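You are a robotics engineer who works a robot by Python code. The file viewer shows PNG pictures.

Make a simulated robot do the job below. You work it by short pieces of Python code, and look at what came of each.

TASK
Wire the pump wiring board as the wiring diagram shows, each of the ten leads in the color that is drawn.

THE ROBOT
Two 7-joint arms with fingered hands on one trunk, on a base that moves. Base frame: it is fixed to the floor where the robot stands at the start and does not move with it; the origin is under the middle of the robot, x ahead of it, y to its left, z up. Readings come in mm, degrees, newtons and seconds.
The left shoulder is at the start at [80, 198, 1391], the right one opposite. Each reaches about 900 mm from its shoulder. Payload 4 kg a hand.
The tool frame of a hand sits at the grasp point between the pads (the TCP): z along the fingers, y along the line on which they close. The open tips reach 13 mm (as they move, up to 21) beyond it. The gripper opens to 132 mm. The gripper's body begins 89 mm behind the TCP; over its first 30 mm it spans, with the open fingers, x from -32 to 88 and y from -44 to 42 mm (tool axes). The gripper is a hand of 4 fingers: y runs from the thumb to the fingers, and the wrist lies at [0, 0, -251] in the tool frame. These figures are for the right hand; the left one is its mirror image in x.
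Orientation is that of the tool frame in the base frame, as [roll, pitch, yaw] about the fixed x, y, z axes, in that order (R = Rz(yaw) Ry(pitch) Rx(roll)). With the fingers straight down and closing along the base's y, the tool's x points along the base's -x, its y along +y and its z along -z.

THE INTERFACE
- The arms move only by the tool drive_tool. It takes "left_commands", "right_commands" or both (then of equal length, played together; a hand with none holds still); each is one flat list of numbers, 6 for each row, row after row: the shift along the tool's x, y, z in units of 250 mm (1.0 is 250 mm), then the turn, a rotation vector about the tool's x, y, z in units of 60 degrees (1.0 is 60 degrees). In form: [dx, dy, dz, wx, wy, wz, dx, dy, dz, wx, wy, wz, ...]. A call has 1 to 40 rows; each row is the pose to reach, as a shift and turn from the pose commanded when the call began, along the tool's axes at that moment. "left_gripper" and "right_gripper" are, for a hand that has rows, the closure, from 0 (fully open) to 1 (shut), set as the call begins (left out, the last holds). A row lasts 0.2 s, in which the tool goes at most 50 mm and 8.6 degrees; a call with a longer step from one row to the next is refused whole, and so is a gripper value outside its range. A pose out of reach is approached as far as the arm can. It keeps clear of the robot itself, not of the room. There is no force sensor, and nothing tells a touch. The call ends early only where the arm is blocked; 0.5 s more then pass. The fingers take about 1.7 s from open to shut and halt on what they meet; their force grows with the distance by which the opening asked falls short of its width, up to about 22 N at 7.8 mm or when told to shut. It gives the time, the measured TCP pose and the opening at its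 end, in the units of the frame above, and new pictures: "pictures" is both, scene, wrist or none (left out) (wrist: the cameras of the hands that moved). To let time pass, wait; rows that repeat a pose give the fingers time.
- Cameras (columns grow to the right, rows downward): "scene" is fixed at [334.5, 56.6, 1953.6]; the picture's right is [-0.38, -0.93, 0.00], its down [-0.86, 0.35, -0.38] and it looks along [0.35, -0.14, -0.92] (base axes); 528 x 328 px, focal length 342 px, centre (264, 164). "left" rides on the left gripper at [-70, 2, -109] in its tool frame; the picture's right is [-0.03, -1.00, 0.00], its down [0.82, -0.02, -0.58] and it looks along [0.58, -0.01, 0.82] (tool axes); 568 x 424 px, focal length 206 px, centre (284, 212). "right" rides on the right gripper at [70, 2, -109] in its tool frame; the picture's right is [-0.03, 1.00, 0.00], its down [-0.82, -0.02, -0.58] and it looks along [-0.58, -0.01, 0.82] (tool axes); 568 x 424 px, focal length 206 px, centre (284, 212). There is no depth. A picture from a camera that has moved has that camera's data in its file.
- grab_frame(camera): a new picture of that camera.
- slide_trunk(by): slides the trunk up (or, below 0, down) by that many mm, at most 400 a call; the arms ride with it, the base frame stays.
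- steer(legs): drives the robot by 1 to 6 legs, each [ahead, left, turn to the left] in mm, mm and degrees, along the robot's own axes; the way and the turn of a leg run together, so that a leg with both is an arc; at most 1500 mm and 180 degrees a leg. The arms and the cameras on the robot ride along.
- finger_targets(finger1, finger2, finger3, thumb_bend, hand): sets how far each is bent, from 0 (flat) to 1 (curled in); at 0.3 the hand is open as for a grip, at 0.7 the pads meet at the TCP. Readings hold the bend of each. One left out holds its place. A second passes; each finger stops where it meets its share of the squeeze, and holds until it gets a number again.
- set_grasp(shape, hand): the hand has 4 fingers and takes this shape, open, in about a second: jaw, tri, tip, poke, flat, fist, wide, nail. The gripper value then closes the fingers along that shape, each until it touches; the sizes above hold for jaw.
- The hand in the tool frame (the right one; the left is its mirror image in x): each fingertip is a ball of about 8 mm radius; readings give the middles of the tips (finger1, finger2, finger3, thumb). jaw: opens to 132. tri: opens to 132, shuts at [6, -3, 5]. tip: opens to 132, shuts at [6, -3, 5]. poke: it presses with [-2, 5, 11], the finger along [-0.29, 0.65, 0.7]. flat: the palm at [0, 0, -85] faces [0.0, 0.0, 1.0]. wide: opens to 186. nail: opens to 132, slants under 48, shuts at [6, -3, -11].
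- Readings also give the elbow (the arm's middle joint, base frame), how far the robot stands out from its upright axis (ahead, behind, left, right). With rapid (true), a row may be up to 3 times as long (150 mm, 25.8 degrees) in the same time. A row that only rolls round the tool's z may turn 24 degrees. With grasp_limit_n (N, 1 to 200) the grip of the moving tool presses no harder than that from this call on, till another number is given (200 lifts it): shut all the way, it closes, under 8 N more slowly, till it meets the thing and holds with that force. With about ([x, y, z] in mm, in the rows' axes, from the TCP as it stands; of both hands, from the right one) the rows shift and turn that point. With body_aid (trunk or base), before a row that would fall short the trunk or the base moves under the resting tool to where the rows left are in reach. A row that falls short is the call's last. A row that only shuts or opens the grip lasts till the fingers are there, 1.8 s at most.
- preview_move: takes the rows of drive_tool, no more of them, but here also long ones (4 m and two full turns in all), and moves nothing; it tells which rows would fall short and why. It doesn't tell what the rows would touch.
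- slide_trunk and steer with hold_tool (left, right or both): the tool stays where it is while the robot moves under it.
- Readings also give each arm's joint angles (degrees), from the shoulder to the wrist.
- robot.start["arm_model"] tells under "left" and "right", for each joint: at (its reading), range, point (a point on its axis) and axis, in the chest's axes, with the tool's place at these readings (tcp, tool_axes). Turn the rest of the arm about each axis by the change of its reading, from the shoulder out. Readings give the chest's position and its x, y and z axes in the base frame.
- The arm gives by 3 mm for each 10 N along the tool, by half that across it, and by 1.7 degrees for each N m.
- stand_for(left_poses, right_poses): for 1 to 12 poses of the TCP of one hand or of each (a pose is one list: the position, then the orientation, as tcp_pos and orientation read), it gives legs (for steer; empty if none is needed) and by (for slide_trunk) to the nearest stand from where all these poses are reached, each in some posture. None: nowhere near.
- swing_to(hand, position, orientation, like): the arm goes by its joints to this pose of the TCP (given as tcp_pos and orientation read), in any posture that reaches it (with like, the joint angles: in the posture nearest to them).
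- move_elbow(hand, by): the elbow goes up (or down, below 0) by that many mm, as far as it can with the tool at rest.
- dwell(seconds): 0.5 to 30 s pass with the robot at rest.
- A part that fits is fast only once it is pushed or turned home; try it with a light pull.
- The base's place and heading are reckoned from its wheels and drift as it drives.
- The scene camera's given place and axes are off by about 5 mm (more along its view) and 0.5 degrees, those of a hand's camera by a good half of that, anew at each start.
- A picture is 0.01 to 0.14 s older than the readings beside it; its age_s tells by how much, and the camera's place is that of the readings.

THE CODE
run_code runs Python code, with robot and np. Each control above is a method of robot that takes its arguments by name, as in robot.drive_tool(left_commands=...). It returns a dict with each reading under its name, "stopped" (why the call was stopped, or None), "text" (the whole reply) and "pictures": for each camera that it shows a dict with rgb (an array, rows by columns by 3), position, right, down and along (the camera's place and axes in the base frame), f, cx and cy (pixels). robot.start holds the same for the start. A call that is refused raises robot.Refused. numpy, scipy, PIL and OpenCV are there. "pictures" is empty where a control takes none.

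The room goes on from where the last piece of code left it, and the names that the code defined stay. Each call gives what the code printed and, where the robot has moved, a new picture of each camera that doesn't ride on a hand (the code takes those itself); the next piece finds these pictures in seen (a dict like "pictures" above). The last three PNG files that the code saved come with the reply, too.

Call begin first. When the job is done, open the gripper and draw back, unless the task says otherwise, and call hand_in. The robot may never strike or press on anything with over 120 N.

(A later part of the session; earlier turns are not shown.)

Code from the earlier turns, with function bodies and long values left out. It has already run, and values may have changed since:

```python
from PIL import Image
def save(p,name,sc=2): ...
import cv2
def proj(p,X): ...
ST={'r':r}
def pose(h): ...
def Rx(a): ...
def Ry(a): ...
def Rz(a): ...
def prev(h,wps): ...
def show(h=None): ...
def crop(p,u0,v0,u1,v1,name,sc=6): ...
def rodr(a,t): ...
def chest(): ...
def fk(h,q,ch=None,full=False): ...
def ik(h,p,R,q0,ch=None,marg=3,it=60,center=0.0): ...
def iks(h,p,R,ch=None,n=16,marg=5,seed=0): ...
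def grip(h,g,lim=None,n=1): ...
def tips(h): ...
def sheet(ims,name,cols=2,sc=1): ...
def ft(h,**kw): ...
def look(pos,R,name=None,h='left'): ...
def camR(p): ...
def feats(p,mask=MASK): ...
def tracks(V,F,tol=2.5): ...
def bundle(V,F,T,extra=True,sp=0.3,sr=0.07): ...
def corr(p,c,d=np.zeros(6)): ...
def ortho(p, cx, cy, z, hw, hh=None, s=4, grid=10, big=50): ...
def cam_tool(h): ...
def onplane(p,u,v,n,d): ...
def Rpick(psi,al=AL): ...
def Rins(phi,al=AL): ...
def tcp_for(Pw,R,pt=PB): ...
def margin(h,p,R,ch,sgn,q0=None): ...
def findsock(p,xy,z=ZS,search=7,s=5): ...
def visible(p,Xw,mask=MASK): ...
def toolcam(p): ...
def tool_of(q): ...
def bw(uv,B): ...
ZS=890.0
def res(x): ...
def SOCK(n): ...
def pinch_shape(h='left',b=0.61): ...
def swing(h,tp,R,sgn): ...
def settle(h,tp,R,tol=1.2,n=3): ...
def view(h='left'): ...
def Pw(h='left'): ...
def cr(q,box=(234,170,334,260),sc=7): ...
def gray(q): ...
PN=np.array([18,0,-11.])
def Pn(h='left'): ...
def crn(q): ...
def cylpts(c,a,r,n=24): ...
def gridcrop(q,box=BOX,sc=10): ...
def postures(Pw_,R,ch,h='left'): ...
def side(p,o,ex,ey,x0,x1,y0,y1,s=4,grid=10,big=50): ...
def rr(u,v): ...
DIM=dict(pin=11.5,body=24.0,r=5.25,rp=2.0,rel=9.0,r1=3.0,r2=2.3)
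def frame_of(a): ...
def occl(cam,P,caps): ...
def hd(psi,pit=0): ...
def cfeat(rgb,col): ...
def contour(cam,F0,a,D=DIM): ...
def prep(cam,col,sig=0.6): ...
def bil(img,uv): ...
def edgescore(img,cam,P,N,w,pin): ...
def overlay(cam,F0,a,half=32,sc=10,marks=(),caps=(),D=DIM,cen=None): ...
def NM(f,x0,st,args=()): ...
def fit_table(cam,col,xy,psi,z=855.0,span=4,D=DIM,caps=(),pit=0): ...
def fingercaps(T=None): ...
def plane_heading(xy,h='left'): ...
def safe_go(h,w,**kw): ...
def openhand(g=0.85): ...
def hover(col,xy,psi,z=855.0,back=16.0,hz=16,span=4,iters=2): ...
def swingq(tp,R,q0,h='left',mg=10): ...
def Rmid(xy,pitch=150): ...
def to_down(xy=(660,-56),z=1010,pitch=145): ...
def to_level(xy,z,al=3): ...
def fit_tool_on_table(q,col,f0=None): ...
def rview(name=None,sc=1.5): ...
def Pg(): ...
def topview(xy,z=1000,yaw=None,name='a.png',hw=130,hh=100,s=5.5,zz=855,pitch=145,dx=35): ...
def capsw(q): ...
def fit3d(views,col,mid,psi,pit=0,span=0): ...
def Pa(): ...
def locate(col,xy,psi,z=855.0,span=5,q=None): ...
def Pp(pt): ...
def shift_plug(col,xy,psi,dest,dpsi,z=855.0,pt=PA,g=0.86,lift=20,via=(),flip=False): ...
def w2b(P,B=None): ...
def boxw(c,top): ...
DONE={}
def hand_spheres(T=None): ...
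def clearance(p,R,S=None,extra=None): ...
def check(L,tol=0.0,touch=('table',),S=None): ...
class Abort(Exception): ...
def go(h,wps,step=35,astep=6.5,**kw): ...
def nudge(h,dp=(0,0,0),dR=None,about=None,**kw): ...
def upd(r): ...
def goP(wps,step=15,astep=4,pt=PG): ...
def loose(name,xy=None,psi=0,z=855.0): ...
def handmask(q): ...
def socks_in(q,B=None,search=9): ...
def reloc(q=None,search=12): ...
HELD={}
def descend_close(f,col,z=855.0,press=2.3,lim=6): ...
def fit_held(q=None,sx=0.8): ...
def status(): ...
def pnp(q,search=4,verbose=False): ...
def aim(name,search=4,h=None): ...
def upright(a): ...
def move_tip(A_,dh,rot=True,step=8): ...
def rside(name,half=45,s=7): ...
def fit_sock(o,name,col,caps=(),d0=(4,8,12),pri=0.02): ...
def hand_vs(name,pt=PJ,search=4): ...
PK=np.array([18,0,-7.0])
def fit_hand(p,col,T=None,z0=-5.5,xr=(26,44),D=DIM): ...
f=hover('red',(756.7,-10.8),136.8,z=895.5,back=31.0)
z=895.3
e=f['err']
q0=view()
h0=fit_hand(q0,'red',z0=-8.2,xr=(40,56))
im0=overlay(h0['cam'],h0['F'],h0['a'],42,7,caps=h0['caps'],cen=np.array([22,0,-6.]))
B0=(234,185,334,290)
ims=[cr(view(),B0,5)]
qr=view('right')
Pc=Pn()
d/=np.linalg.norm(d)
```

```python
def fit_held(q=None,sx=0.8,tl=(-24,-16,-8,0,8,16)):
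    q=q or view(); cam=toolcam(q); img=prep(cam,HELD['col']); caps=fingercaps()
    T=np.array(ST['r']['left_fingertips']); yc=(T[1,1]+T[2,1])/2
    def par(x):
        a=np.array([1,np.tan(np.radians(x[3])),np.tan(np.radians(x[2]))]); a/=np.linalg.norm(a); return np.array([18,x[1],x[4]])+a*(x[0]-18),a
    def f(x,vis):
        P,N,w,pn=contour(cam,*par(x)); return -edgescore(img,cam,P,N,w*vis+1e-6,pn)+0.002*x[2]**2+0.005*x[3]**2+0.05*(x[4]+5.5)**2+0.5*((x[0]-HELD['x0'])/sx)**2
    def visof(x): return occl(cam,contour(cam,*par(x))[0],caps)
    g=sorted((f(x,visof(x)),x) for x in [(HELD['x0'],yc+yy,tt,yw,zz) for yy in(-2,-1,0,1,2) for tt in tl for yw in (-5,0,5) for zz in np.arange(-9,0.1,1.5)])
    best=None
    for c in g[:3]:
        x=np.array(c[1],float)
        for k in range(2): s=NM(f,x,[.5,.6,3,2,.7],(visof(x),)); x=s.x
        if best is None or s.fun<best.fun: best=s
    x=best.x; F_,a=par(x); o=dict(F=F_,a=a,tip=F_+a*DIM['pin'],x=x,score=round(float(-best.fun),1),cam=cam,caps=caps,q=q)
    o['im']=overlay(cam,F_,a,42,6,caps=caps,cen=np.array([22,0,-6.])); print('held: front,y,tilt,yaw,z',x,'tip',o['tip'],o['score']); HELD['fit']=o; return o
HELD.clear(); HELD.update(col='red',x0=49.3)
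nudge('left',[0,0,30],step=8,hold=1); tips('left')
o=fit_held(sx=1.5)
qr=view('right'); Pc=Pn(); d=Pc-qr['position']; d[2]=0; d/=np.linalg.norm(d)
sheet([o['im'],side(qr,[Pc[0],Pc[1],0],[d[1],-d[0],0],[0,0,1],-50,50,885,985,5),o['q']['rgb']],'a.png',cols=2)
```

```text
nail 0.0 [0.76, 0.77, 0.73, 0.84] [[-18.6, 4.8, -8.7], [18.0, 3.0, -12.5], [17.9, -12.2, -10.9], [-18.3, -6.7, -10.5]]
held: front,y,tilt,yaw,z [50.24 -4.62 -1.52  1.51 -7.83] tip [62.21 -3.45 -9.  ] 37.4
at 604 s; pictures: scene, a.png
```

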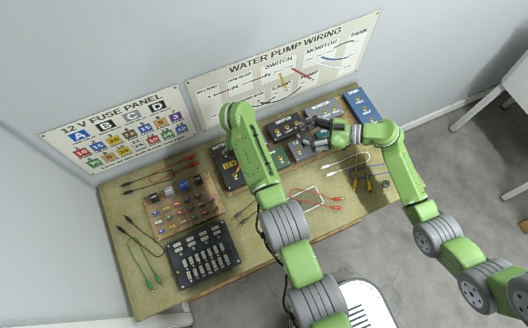

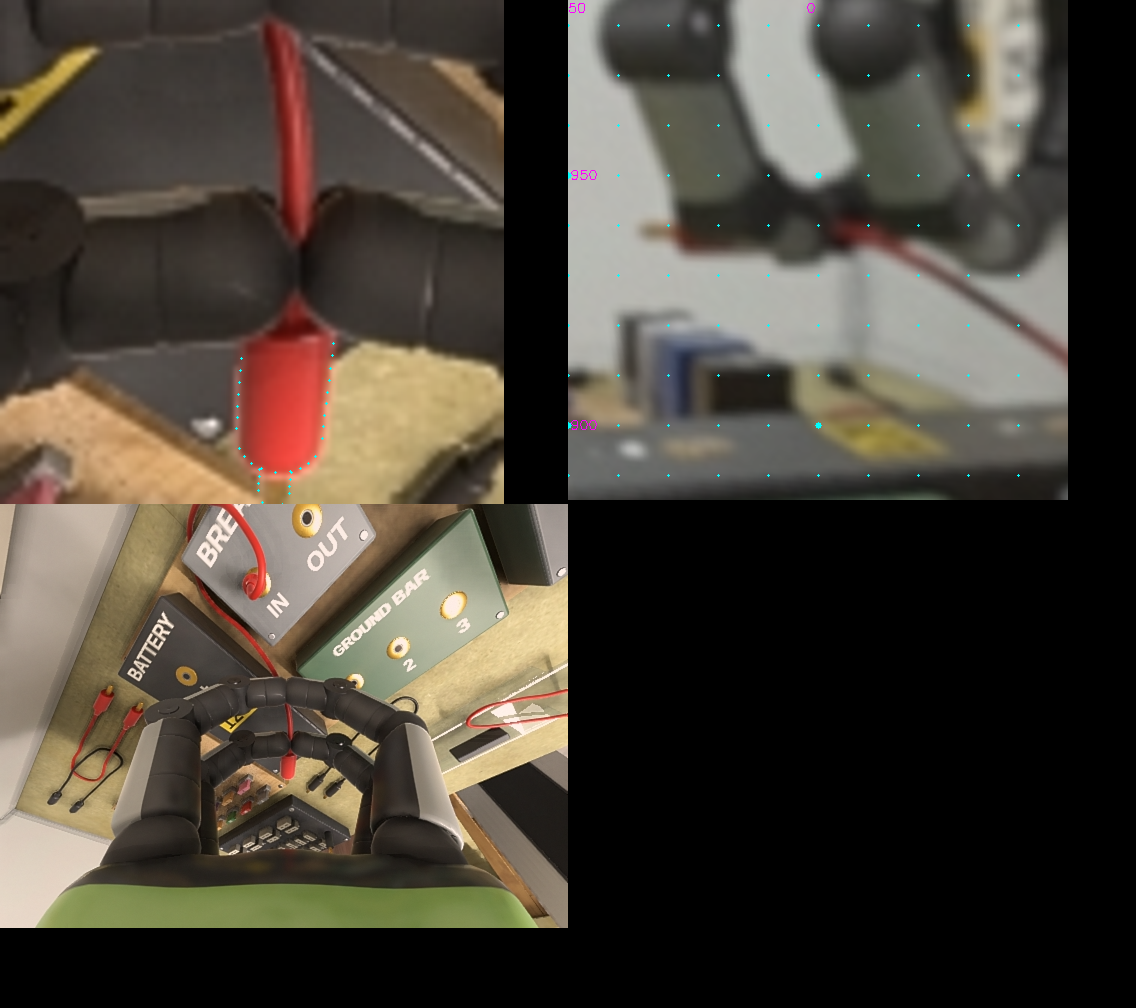

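```python
goP([([765,-5,985],Rpick(150,-15))],step=12)
upd(robot.slide_trunk(by=90,hold_tool='both')); show()
xy=(790,10)
w=[(tcp_for([770,5,1000],Rmid(xy,145),PK),Rmid(xy,145)),(tcp_for([780,10,995],Rmid(xy,120),PK),Rmid(xy,120)),(tcp_for([790,10,990],Rmid(xy,93),PK),Rmid(xy,93))]
print(prev('left',w))
```

```text
left [780.6, -15.6, 982.9] [-180.0, 14.8, 150.1] gap 0.0 J [5.2, 31.5, 43.8, 24.1, 41.7, -105.4, 88.9] elb [416.8, -11.7, 1213.7]
right [762.4, -223.3, 993.5] [179.9, 75.6, -120.8] gap 11.9 J [0.3, 12.3, 28.9, 48.0, -125.7, 71.2, -12.6] elb [330.4, -429.9, 1097.0]
every row is in reach
left fingertips at the last pose, as now bent (base frame): [[790.0, 13.0, 1026.0], [785.0, 12.0, 991.0], [787.0, -3.0, 991.0], [790.0, 3.0, 1028.0]]
at 608 s; pictures: scene
```

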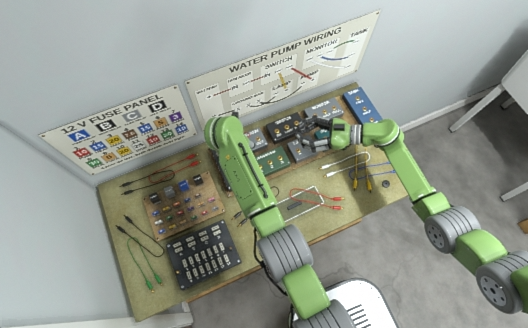

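```python
for wp in w:
    go('left',[wp],step=15,astep=5); show('left')
tips('left')
o=fit_held(sx=1.5)
sheet([o['im'],rview()[1],o['q']['rgb']],'a.png',cols=2)
```

```text
left [789.3, 5.7, 1006.1] [179.9, 35.0, -176.1] gap 0.0 J [3.7, 6.0, 57.7, 44.0, 24.8, -86.2, 115.4] elb [339.7, -21.6, 1155.6]
left [794.6, 11.2, 1007.7] [-179.5, 59.9, -175.8] gap 0.0 J [4.4, -9.2, 51.5, 61.0, 14.0, -50.4, 102.7] elb [270.6, -25.0, 1099.9]
left [798.7, 9.2, 1006.4] [175.0, 87.2, 178.8] gap 0.0 J [4.1, -7.9, 34.7, 61.8, -1.5, -1.4, 92.0] elb [241.7, -26.6, 1062.5]
nail 0.0 [0.75, 0.76, 0.73, 0.83] [[-19.0, 4.6, -9.2], [17.8, 4.1, -10.7], [18.2, -10.5, -10.9], [-18.3, -5.8, -9.8]]
held: front,y,tilt,yaw,z [50.23 -4.   -6.9   2.71 -6.22] tip [ 61.86  -1.92 -11.53] 35.5
at 614 s; pictures: scene, a.png
```

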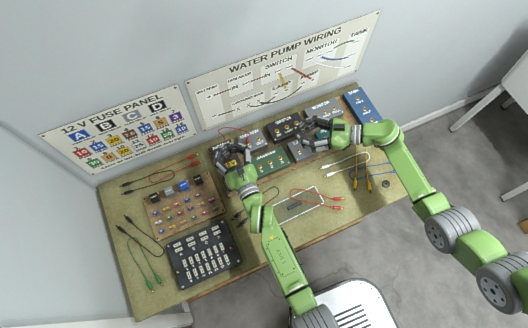

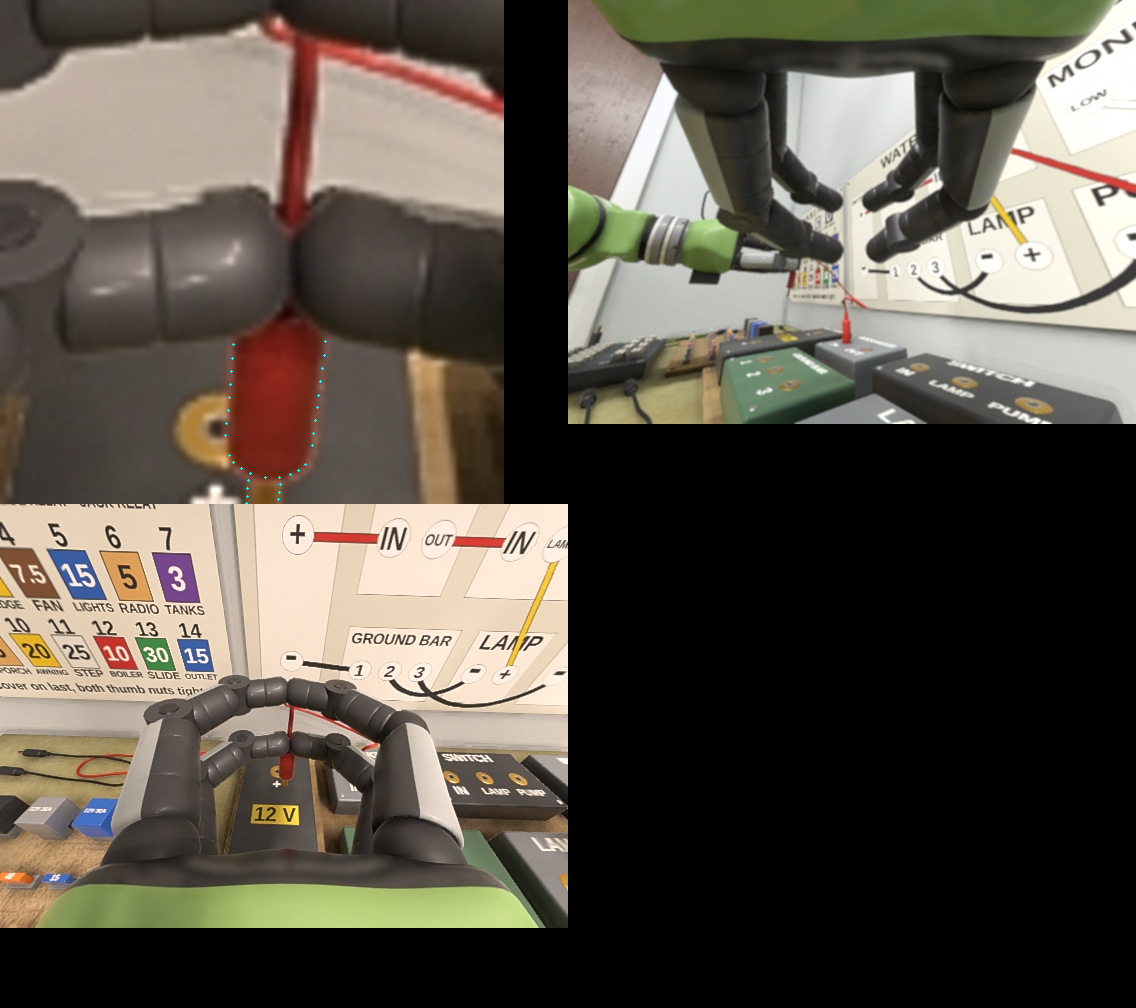

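```python
def rside(name,half=25,s=7,z0=880,z1=945):
    q=view('right'); S=SOCK(name); d=S-q['position']; d[2]=0; d/=np.linalg.norm(d); ex=np.array([d[1],-d[0],0])
    return side(q,[S[0],S[1],0],ex,[0,0,1],-half,half,z0,z1,s,10,50),q
def aim(name,search=4,h=None):
    q=view(); h=h or fit_held(q); o,obs=pnp(q,search,True); pt,Rt=tool_of(o)
    tip=pt+Rt@h['tip']; a=Rt@h['a']; S=SOCK(name); e=S-tip
    print('AIM',name,'err xy',e[:2],'height',round(-e[2],1),'lean deg',np.degrees(a[:2]))
    box=(250,225,320,305); im=cr(q,box,7).copy()
    for X,col in[(S,(0,255,0)),(np.r_[tip[:2],ZS],(0,255,255)),(tip,(255,0,255))]:
        uv=proj(o,X); cv2.drawMarker(im,(int((uv[0]-box[0])*7),int((uv[1]-box[1])*7)),col,cv2.MARKER_CROSS,12,1)
    return dict(e=e,a=a,h=h,im=im,q=q,o=o,tip=tip,n=len(obs))
ST['touch']=('table',)
S=SOCK('BAT+'); R=Rmid(S[:2],90); tip=HELD['fit']['tip']
goP([(S+[0,0,35],R),(S+[0,0,12],R)],step=12,pt=tip); show('left')
A=aim('BAT+'); im,_=rside('BAT+')
sheet([A['im'],im],'a.png')
```

```text
left [847.0, 20.3, 962.0] [138.1, 89.8, 142.5] gap 0.0 J [4.7, 10.7, 21.0, 44.3, -4.4, 16.1, 86.2] elb [308.3, -22.1, 1072.3]
held: front,y,tilt,yaw,z [49.54 -3.51 -6.52  1.86 -6.84] tip [ 61.24  -2.11 -11.78] 42.8
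pnp ['BAT+', 'SIN'] [ 0.35  0.19  0.46 -0.02 -0.02 -0.05] res px 0.02
AIM BAT+ err xy [1.94 0.1 ] height 11.3 lean deg [-6.64  1.33]
at 616 s; pictures: scene, a.png
```

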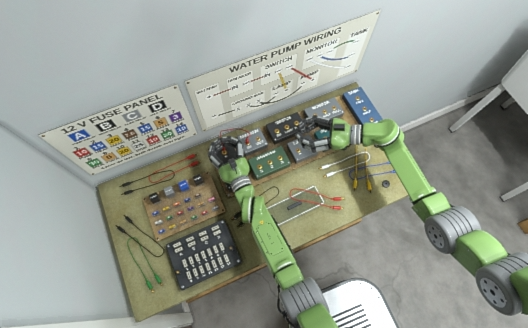

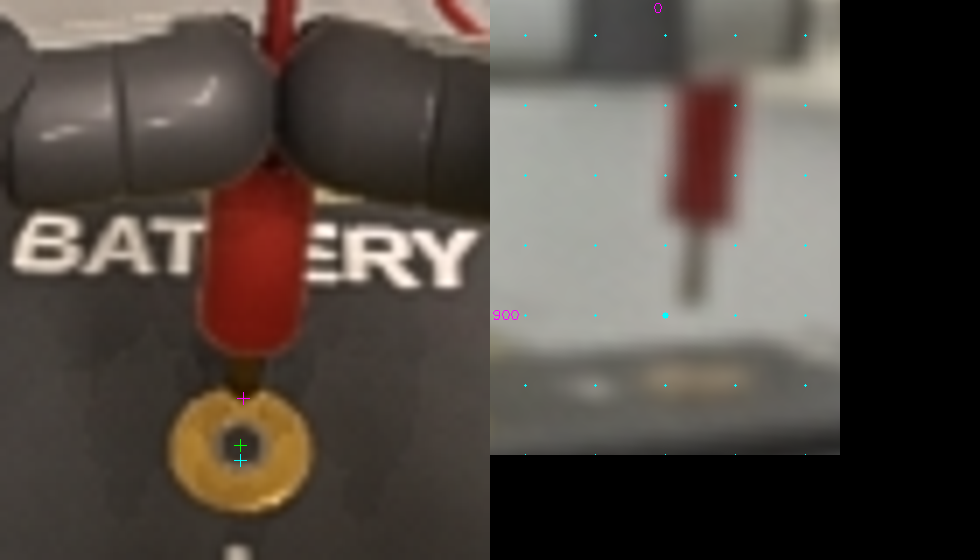

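```python
nudge('left',[1.0,0.1,-8],step=4,hold=2)
A=aim('BAT+'); im,_=rside('BAT+')
sheet([A['im'],im],'a.png'); print(Pp(PK)-S)
```

```text
held: front,y,tilt,yaw,z [ 49.18  -3.38 -16.98   1.87  -3.26] tip [ 59.28  -2.03 -15.86] 42.7
pnp ['SIN'] [-1.25  1.14 -0.18  0.02  0.01 -0.01] res px 0.01
AIM BAT+ err xy [ 5.57 -1.86] height 5.5 lean deg [-16.94   0.61]
[ 3.2   2.76 45.03]
at 617 s; pictures: scene, a.png
```

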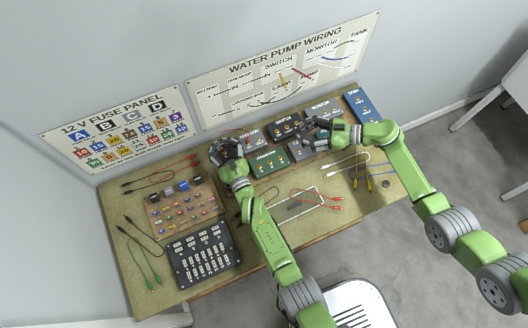

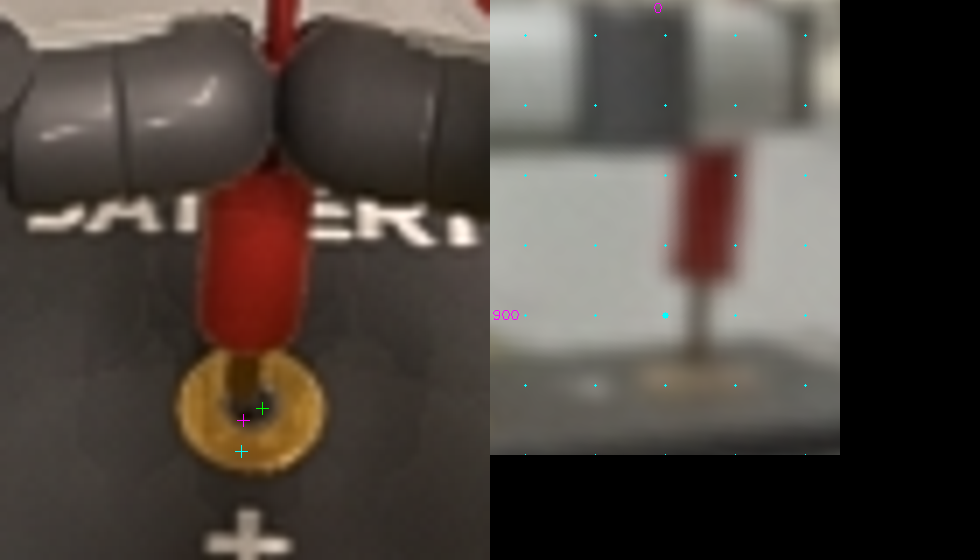

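```python
from scipy.ndimage import map_coordinates, gaussian_filter
def ring(q,name,search=4.0,rr=7.9,ex=48,xy=None):
    """centre of the socket's ring (world xy at ZS by this picture), using the arc not hidden by the plug"""
    S=SOCK(name) if xy is None else np.r_[xy[:2],ZS]; im=np.asarray(q['rgb']).astype(np.float32)
    g=gaussian_filter(0.6*im[...,0]+0.4*im[...,1]-im[...,2],0.5)
    d=S-q['position']; a0=np.arctan2(d[1],d[0]); th=a0+np.radians(np.linspace(ex,360-ex,48)); U=np.c_[np.cos(th),np.sin(th),0*th]
    def sc(c):
        C=np.r_[c,ZS]; a=proj(q,C+U*(rr-0.8))-0.5; b=proj(q,C+U*(rr+0.8))-0.5
        v=map_coordinates(g,[a[:,1],a[:,0]],order=1)-map_coordinates(g,[b[:,1],b[:,0]],order=1)
        return -np.mean(np.sqrt(np.clip(v,0,None)+1))**2
    G=sorted((sc(S[:2]+[i,j]),i,j) for i in np.arange(-search,search+.1,0.8) for j in np.arange(-search,search+.1,0.8))
    s=NM(sc,S[:2]+G[0][1:],[.4,.4]); return np.r_[s.x,ZS],-s.fun
def aim2(name,tipT=None,quiet=False):
    q=view(); pt,Rt=tool_of(q); C,s=ring(q,name); tipT=HELD['tip'] if tipT is None else tipT
    tip=pt+Rt@tipT; e=C-tip; nk=pt+Rt@HELD['neck']
    if not quiet: print('AIM',name,'ring',(C-SOCK(name))[:2].round(1),round(s),'| tip err',e[:2].round(1),'h',round(-e[2],1),'| neck err',(C-nk)[:2].round(1),'h',round(nk[2]-ZS,1))
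    box=(250,215,320,300); im=cr(q,box,6).copy()
    for X,col in[(C,(0,255,0)),(np.r_[tip[:2],ZS],(0,255,255)),(tip,(255,0,255))]:
        uv=proj(q,X); cv2.drawMarker(im,(int((uv[0]-box[0])*6),int((uv[1]-box[1])*6)),col,cv2.MARKER_CROSS,10,1)
    for t in np.arange(0,360,20):
        uv=proj(q,C+7.9*hd(t)); cv2.circle(im,(int((uv[0]-box[0])*6),int((uv[1]-box[1])*6)),1,(0,255,0),-1)
    return dict(e=e,en=C-nk,im=im,q=q,C=C,score=s)
HELD['tip']=np.array([61.4,-2.1,-11.0]); HELD['neck']=np.array([18,-3.5,-6.8])
A=aim2('BAT+'); ims=[A['im']]
nudge('left',[0,A['e'][1],0],step=3,hold=2); A=aim2('BAT+'); ims.append(A['im'])
nudge('left',[0,0,-4],step=2,hold=2); A=aim2('BAT+'); ims.append(A['im']); ims.append(rside('BAT+')[0])
sheet(ims,'a.png',cols=4)
```

```text
AIM BAT+ ring [1.3 0.1] 44 | tip err [ 0.8 -0.9] h 3.6 | neck err [-3.6  0.2] h 47.0
AIM BAT+ ring [ 0.1 -1.9] 47 | tip err [ 0.6 -0.4] h 3.2 | neck err [-3.8  0.6] h 46.6
AIM BAT+ ring [ 0.9 -1.1] 41 | tip err [ 0.3 -0.7] h -0.7 | neck err [-4.1  0.5] h 42.7
at 619 s; pictures: scene, a.png
```

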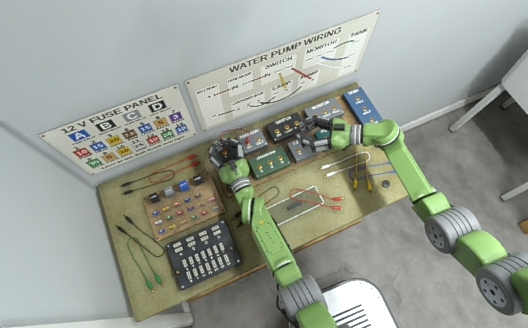

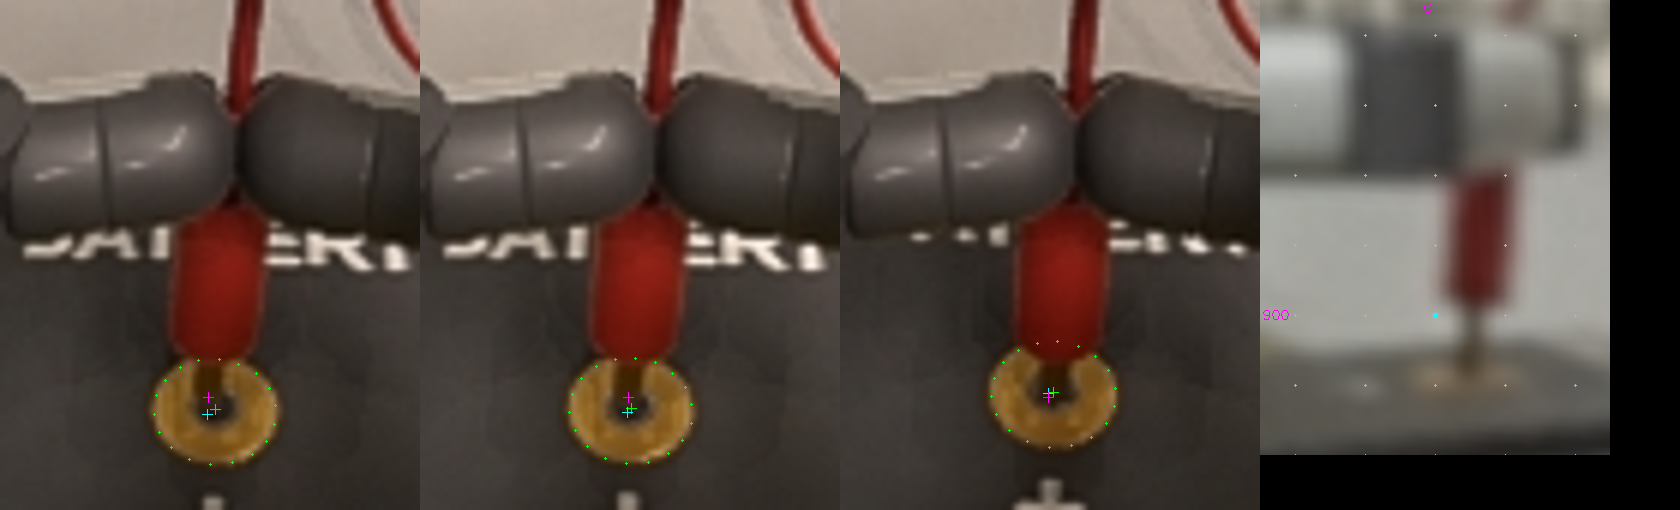

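```python
ims=[]; cmd=A['en'][2]*-1
for k in range(4):
    en=A['en']; dxy=np.clip(en[:2]*(0.3 if k==0 else 0.6),-1.5,1.5)
    nudge('left',[dxy[0],dxy[1],-3],step=3,hold=2); cmd-=3
    A=aim2('BAT+'); print('   cmd h',round(cmd,1),'preload',round(-A['en'][2]-cmd,1),ST['r']['left_fingertips'][1:3])
    ims.append(A['im']); ims.append(rside('BAT+')[0])
sheet(ims,'a.png',cols=4)
```

```text
AIM BAT+ ring [-0.1 -2.2] 42 | tip err [ 0.8 -0.6] h -2.4 | neck err [-3.6  0.5] h 41.0
   cmd h 39.7 preload 1.3 [[18.7, 2.8, -10.3], [17.9, -11.1, -11.2]]
AIM BAT+ ring [ 0.9 -0.3] 38 | tip err [ 2.7 -0.3] h -3.2 | neck err [-1.5  0.7] h 40.2
   cmd h 36.7 preload 3.5 [[18.7, 2.8, -10.3], [17.9, -11.1, -11.2]]
AIM BAT+ ring [ 1.1 -0.6] 40 | tip err [ 3.  -0.7] h -4.7 | neck err [-1.1  0.3] h 38.7
   cmd h 33.7 preload 5.0 [[18.7, 2.8, -10.3], [17.9, -11.1, -11.2]]
AIM BAT+ ring [-0.6 -1.1] 39 | tip err [ 3.3 -0.5] h -6.2 | neck err [-0.7  0.6] h 37.2
   cmd h 30.7 preload 6.5 [[18.7, 2.8, -10.3], [18.1, -10.7, -12.4]]
at 623 s; pictures: scene, a.png
```

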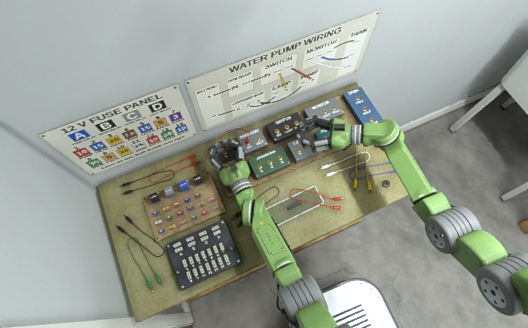

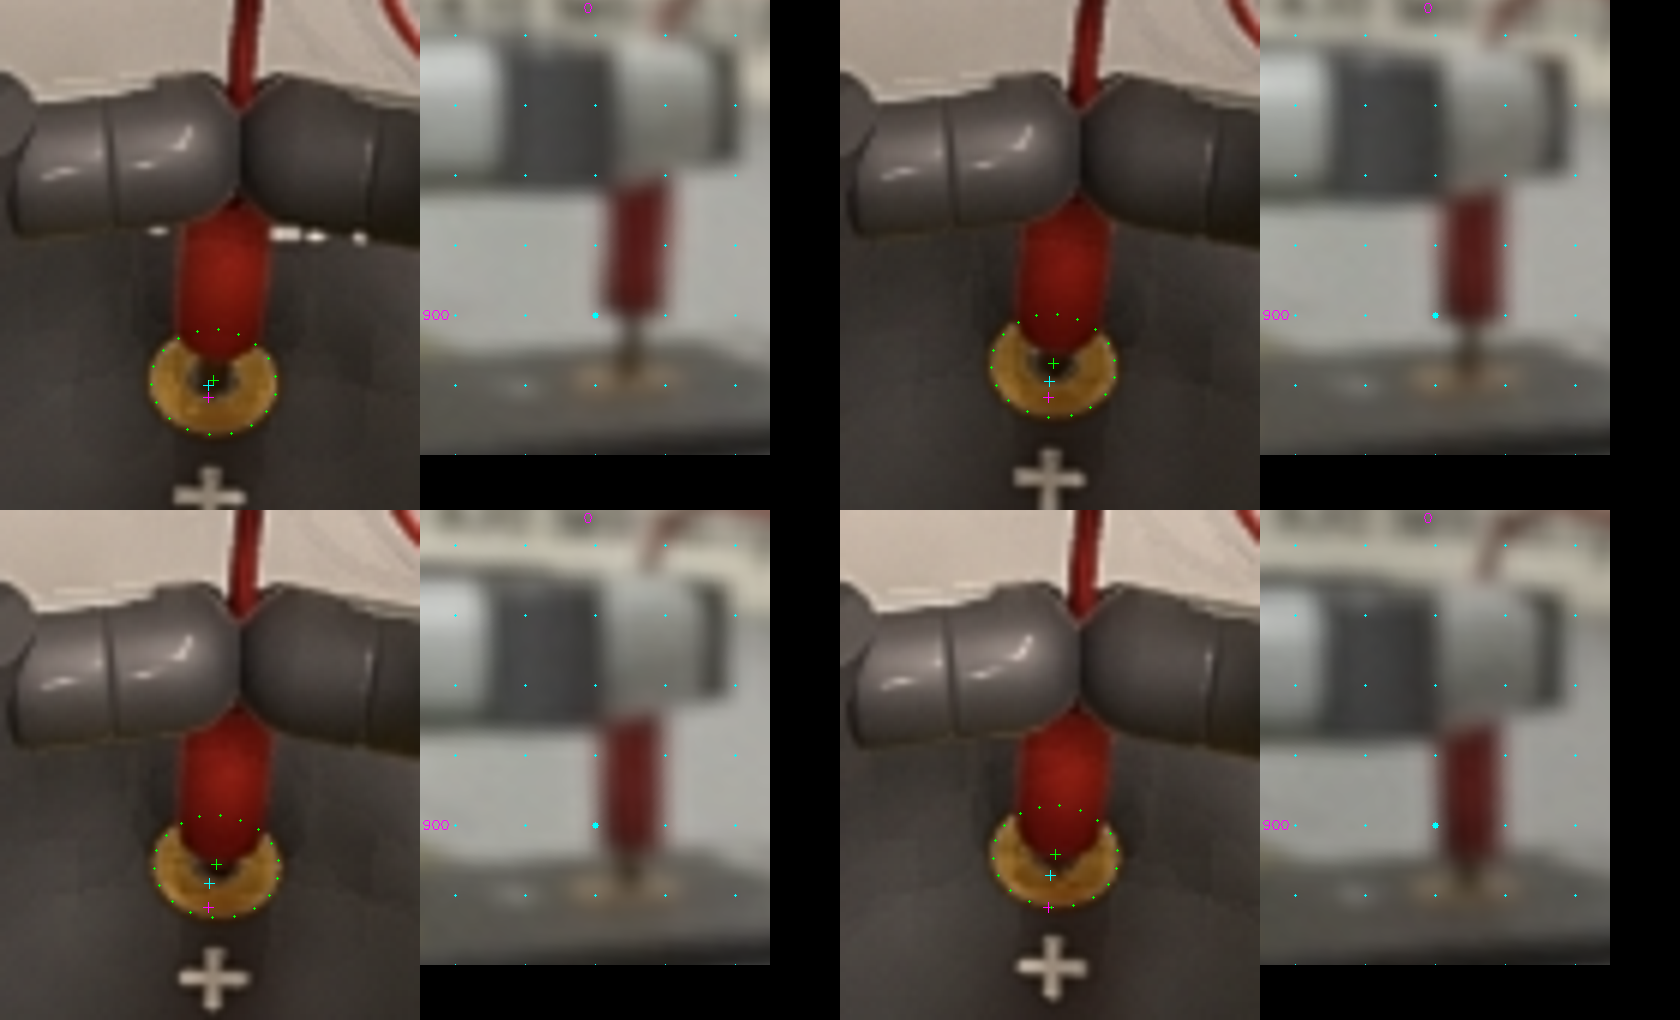

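```python
ims=[]
for k in range(4):
    en=A['en']; dxy=np.clip(en[:2]*0.6,-1.5,1.5); pre=-A['en'][2]-cmd; dz=float(np.clip(11-pre,0,3))
    nudge('left',[dxy[0],dxy[1],-dz],step=3,hold=2); cmd-=dz
    A=aim2('BAT+'); print('   cmd h',round(cmd,1),'preload',round(-A['en'][2]-cmd,1),ST['r']['left_fingertips'][1:3])
    ims.append(A['im']); ims.append(rside('BAT+')[0])
sheet(ims,'a.png',cols=4)
```

```text
AIM BAT+ ring [ 0.8 -0.9] 33 | tip err [ 3.4 -0.5] h -7.1 | neck err [-0.5  0.5] h 36.3
   cmd h 27.7 preload 8.6 [[18.7, 2.8, -10.3], [18.1, -10.7, -12.4]]
AIM BAT+ ring [ 2.  -1.2] 33 | tip err [ 3.2 -1.4] h -10.9 | neck err [-0.8 -0.4] h 32.6
   cmd h 25.3 preload 7.2 [[18.7, 2.8, -10.3], [18.1, -10.7, -12.4]]
AIM BAT+ ring [ 1.2 -0.3] 32 | tip err [ 3.9 -1.8] h -11.5 | neck err [ 0.1 -0.8] h 31.9
   cmd h 22.3 preload 9.6 [[18.7, 2.8, -10.3], [18.1, -10.7, -12.4]]
AIM BAT+ ring [ 1.3 -0.3] 31 | tip err [ 3.9 -1.6] h -11.6 | neck err [ 0.1 -0.7] h 31.9
   cmd h 20.9 preload 10.9 [[18.7, 2.8, -10.3], [18.1, -10.7, -12.4]]
at 626 s; pictures: scene, a.png
```

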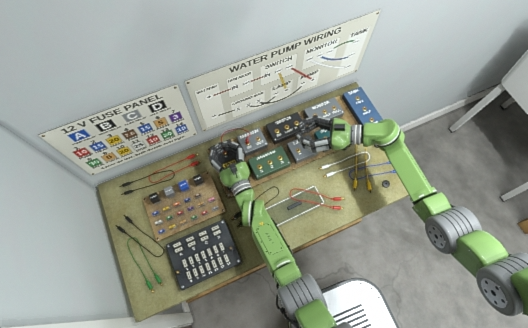

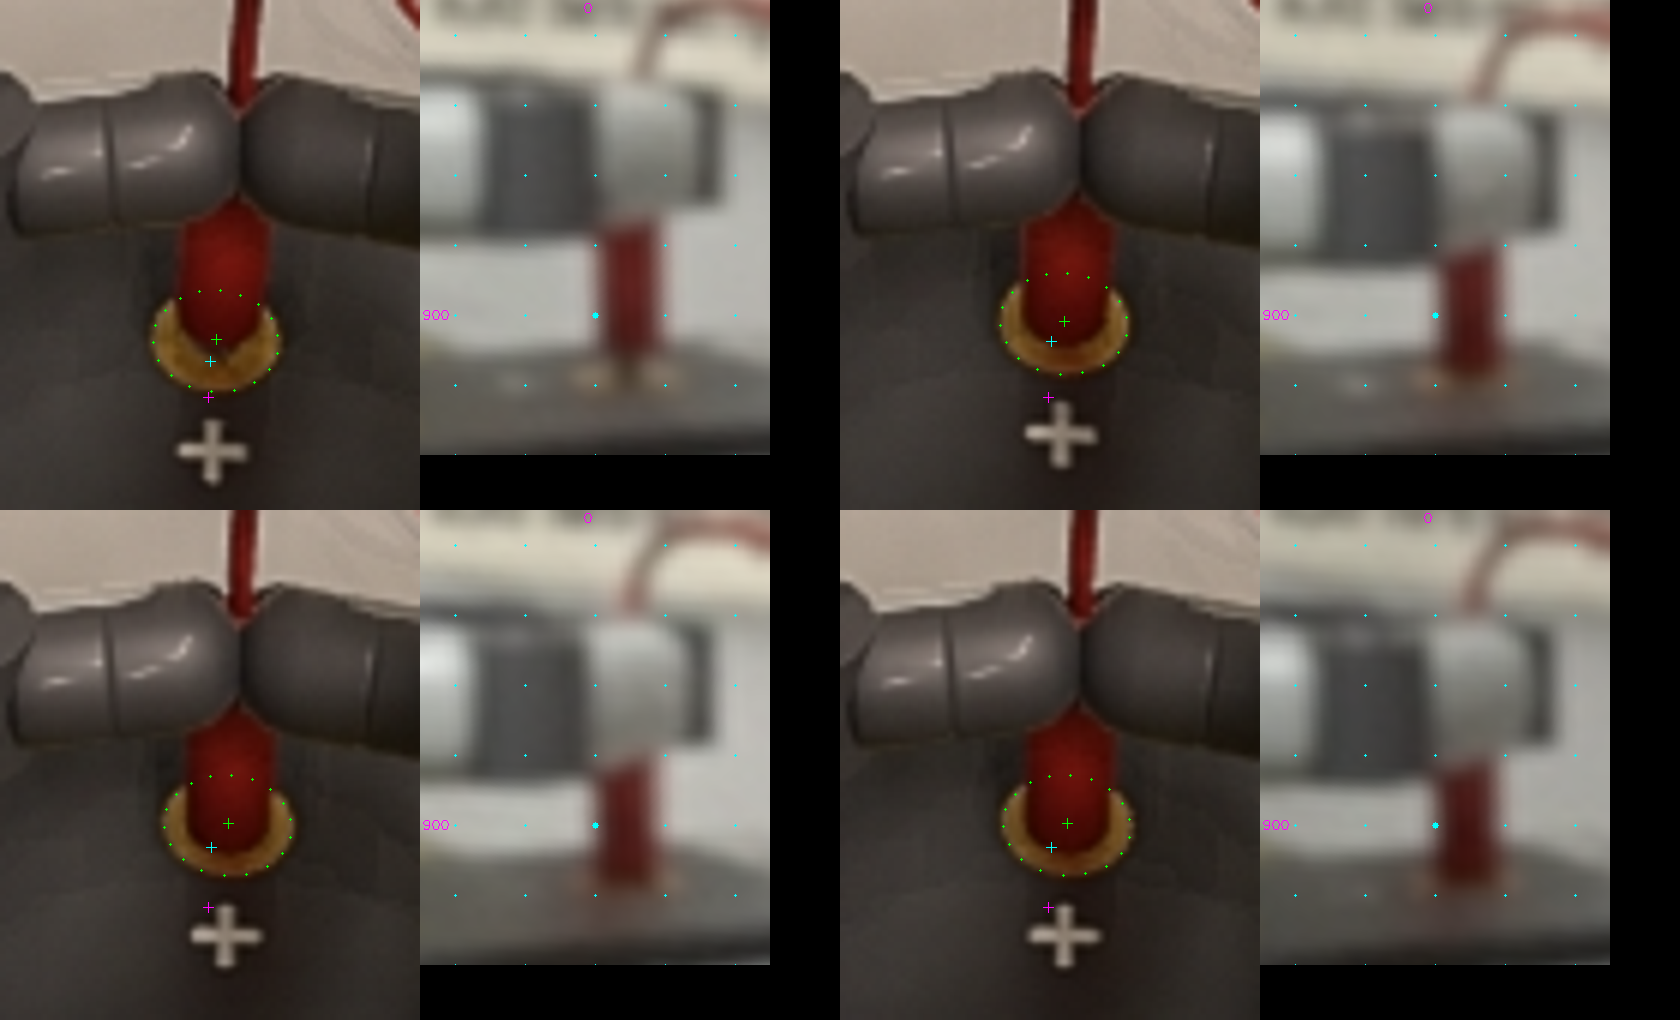

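```python
def release(name,pre,back=25,g=0.88):
    nudge('left',[0.1*pre,0,max(pre-2.5,0)],step=4,hold=1)
    grip('left',g,200); upd(robot.dwell(seconds=0.5))
    p,R=pose('left'); zb=R[:,2].copy(); zb[2]=0; zb/=np.linalg.norm(zb)
    nudge('left',-zb*back+[0,0,4],step=6,hold=1)
    DONE[name]=HELD.get('col'); HELD.clear(); q=view()
    return q
q=release('BAT+',10.9); im=rside('BAT+')[0]
nudge('left',[-30,0,50],step=15); q2=view()
sheet([cr(q,(234,170,334,280),5),im,q['rgb'],q2['rgb']],'a.png')
```

```text
at 631 s; pictures: scene, a.png
```

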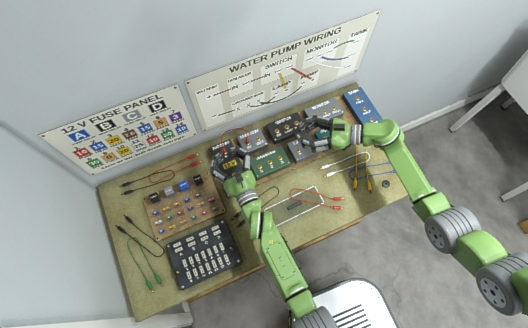

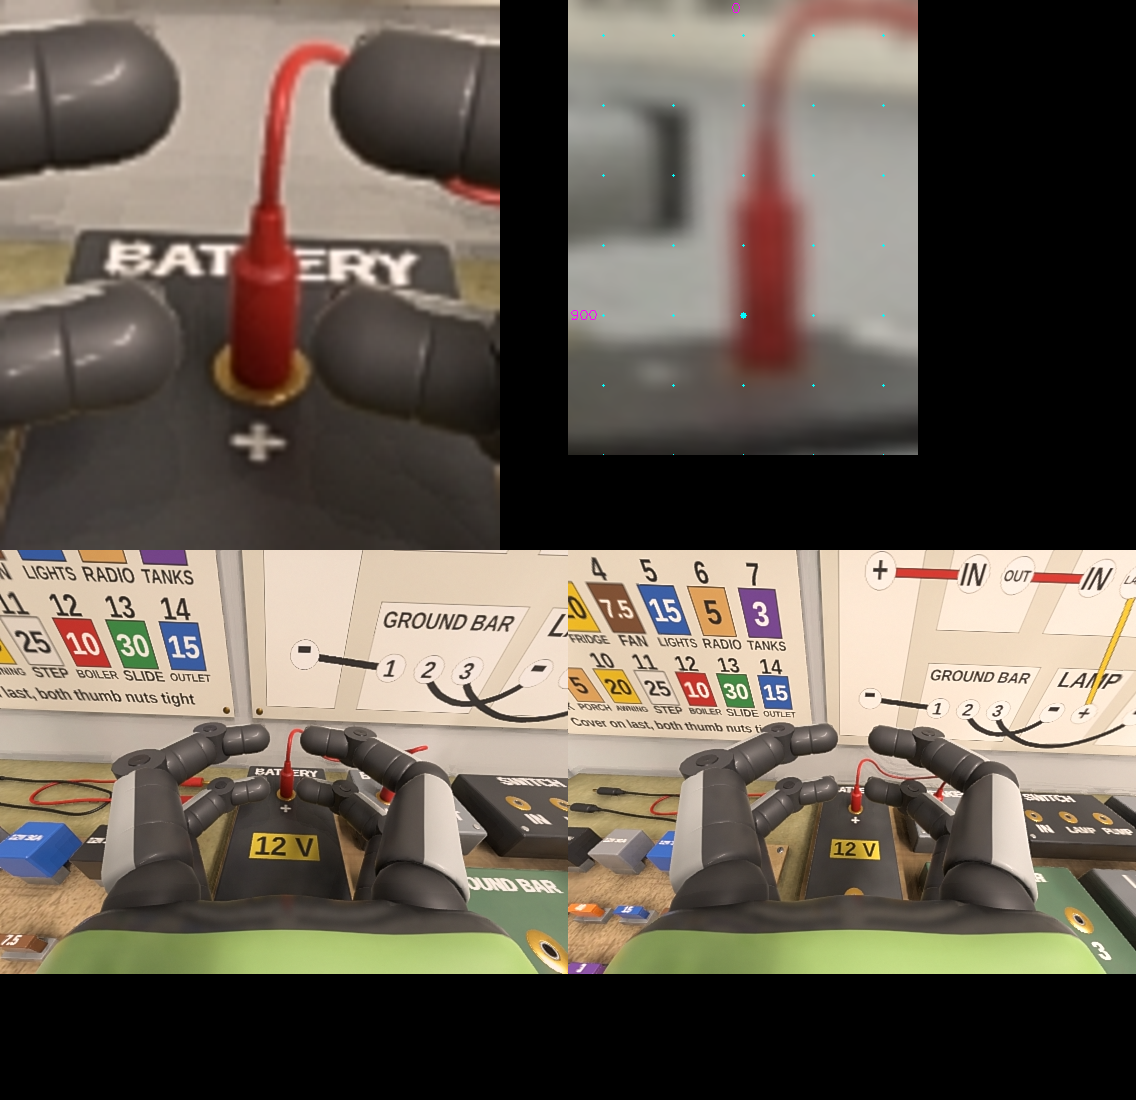

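```python
pr,Rr=pose('right')
print(safe_go('right',[(pr+[-20,-60,50],Rr),(np.array([700,-520,1060.]),Rz(-20)@Rr)],step=30)); show('right')
xy=(720,-20)
goP([([740,0,1010],Rmid(xy,93)),([720,-20,1020],Rmid(xy,120)),([700,-60,1020],Rmid(xy,145))],step=20,astep=6,pt=PK); show('left')
q=view(); Image.fromarray(ortho(q,800,-80,890,160,120,3.6)).save('b.png')
q=topview((560,-230),z=1000,hw=170,hh=130,s=3.6); show('left')
```

```text
True
right [699.7, -520.0, 1059.3] [179.6, 75.6, -141.3] gap 11.9 J [34.5, -4.0, 44.4, 62.6, -135.8, 93.4, -11.0] elb [258.4, -500.8, 1089.8]
NOT REACHABLE left hand would fall short: row 2, 3, 4, 5 (row 2: joint 3 at its end (1 is at the shoulder); short by 5.0 mm and 6.0 degrees; another posture of the arm reaches the last pose; with body_aid the robot looks for a place from which the rows are in reach)
left fingertips at the last pose, as now bent (base frame): [[726.0, -43.0, 1043.0], [697.0, -44.0, 1023.0], [698.0, -76.0, 1023.0], [727.0, -75.0, 1044.0]]
Traceback (most recent call last):
  File "code114", line 4, in <module>
    goP([([740,0,1010],Rmid(xy,93)),([720,-20,1020],Rmid(xy,120)),([700,-60,1020],Rmid(xy,145))],step=20,astep=6,pt=PK); show('left')
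    ~~~^^^^^^^^^^^^^^^^^^^^^^^^^^^^^^^^^^^^^^^^^^^^^^^^^^^^^^^^^^^^^^^^^^^^^^^^^^^^^^^^^^^^^^^^^^^^^^^^^^^^^^^^^^^^^^^^
  File "code66", line 66, in goP
    if not safe_go('left',[(tcp_for(P_,R_,pt),R_) for P_,R_ in wps],step=step,astep=astep): raise Abort()
                                                                                            ^^^^^^^^^^^^^
Abort
at 634 s; pictures: scene
```

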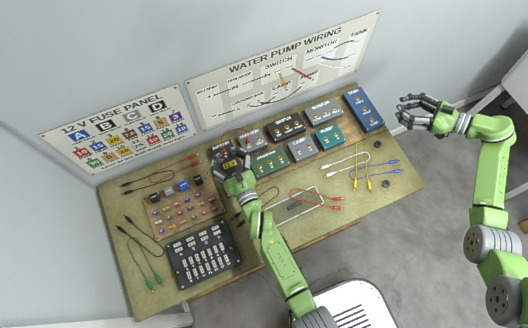

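```python
show('left')
print(to_down((700,-60),1020))
q=view(); Image.fromarray(ortho(q,810,-60,890,140,110,4)).save('b.png')
q=topview((550,-220),z=1010,hw=170,hh=130,s=3.6,dx=70); show('left')
```

```text
left [789.6, 20.0, 992.4] [149.1, 89.8, 153.6] gap 15.8 J [5.4, -7.8, 32.9, 59.6, -9.7, 6.2, 96.5] elb [235.8, -26.2, 1059.9]
swing [  -2.   -4.   50.   75.   33. -104.  123.] -> [-2.5, -5.6, 53.5, 71.8, 31.9, -102.3, 121.8]
True
left [486.2, -189.2, 1010.1] [-180.0, 35.0, 154.9] gap 15.8 J [-25.2, -48.0, 57.3, 111.6, 32.2, -103.5, 122.6] elb [102.8, -3.8, 1093.0]
at 640 s; pictures: scene, b.png, a.png
```

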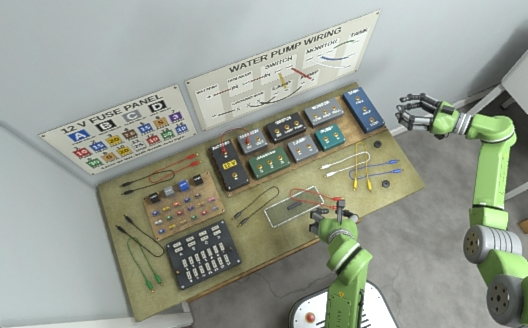

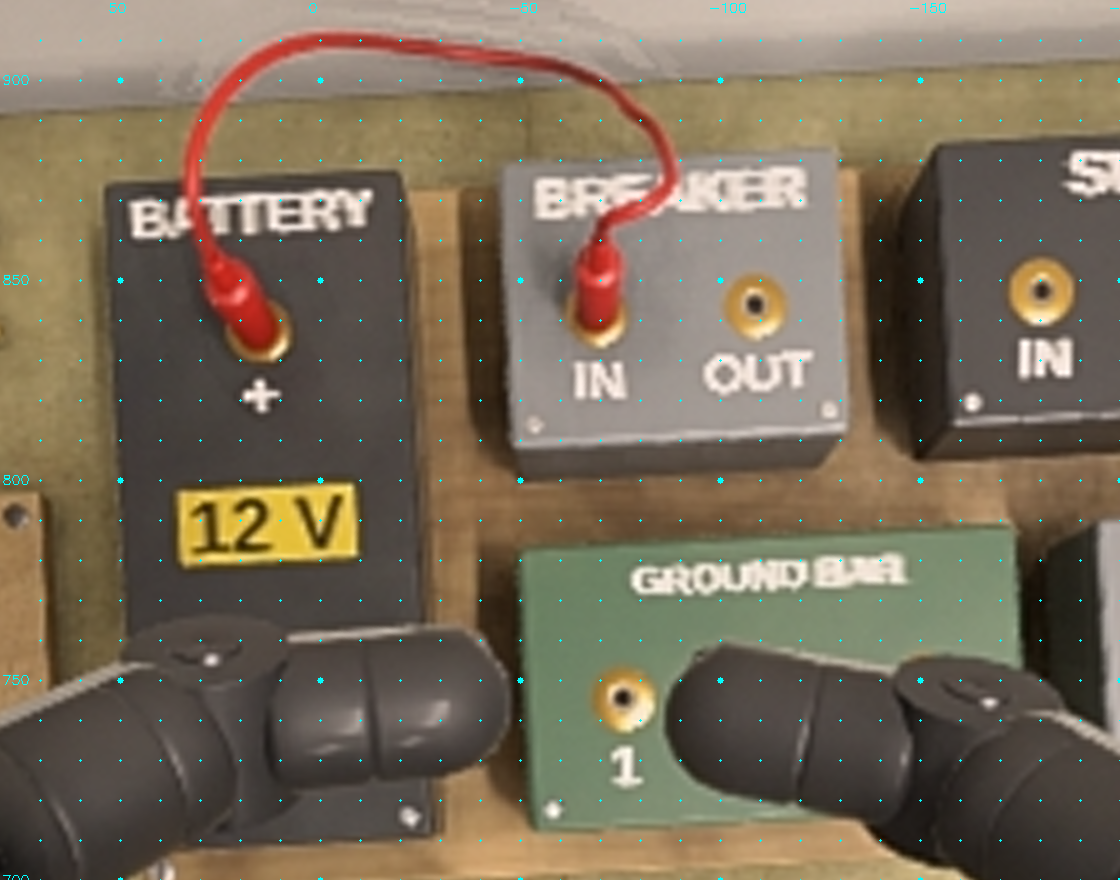

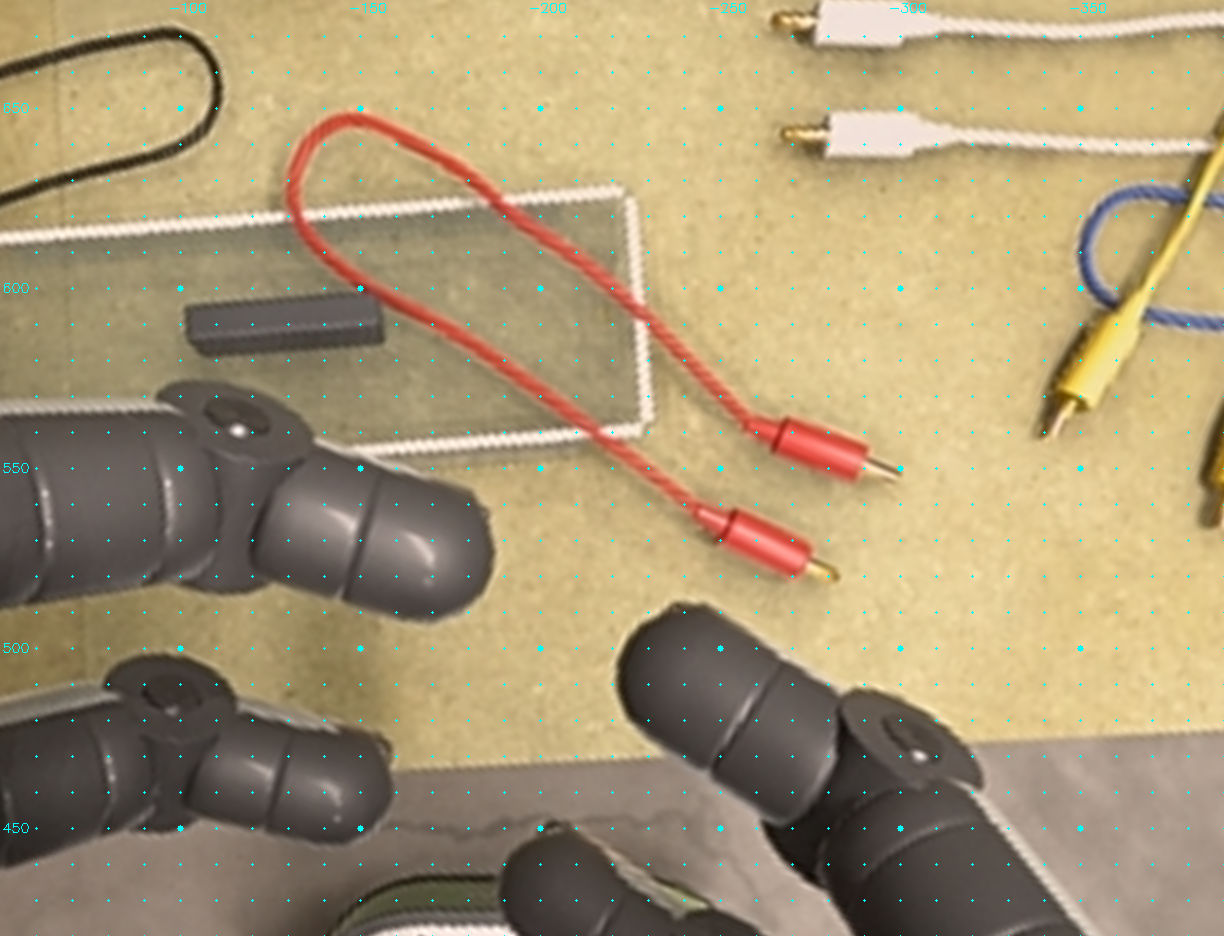

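```python
f1=locate('red',(555,-277),251,q=q); f2=locate('red',(530,-262),243,q=q)
tips('left')
for b in (0.3,0.15,0.0):
    ft('left',finger2=b); tips('left')
q=view(); save(q,'a.png')
```

```text
loc [ 555.41 -277.66  855.  ] 251.6 40.8
loc [ 529.29 -262.01  855.  ] 244.6 38.8
nail 15.8 [0.71, 0.71, 0.71, 0.55] [[-17.7, 15.9, -11.5], [17.1, 15.3, -10.9], [18.6, -15.7, -10.9], [-18.1, -16.4, -11.1]]
fingers 17.3 [0.71, 0.55, 0.71, 0.56] [[-17.7, 15.9, -11.5], [18.4, 34.3, -0.8], [18.6, -15.7, -10.9], [-18.1, -16.4, -11.1]]
fingers 17.3 [0.71, 0.38, 0.71, 0.57] [[-17.7, 15.9, -11.5], [18.2, 60.6, 3.4], [18.6, -15.7, -10.9], [-18.1, -16.4, -11.1]]
fingers 16.6 [0.71, 0.15, 0.71, 0.57] [[-17.7, 15.9, -11.5], [17.6, 89.8, -4.2], [18.6, -15.7, -10.9], [-18.1, -16.4, -11.1]]
at 644 s; pictures: scene, a.png
```

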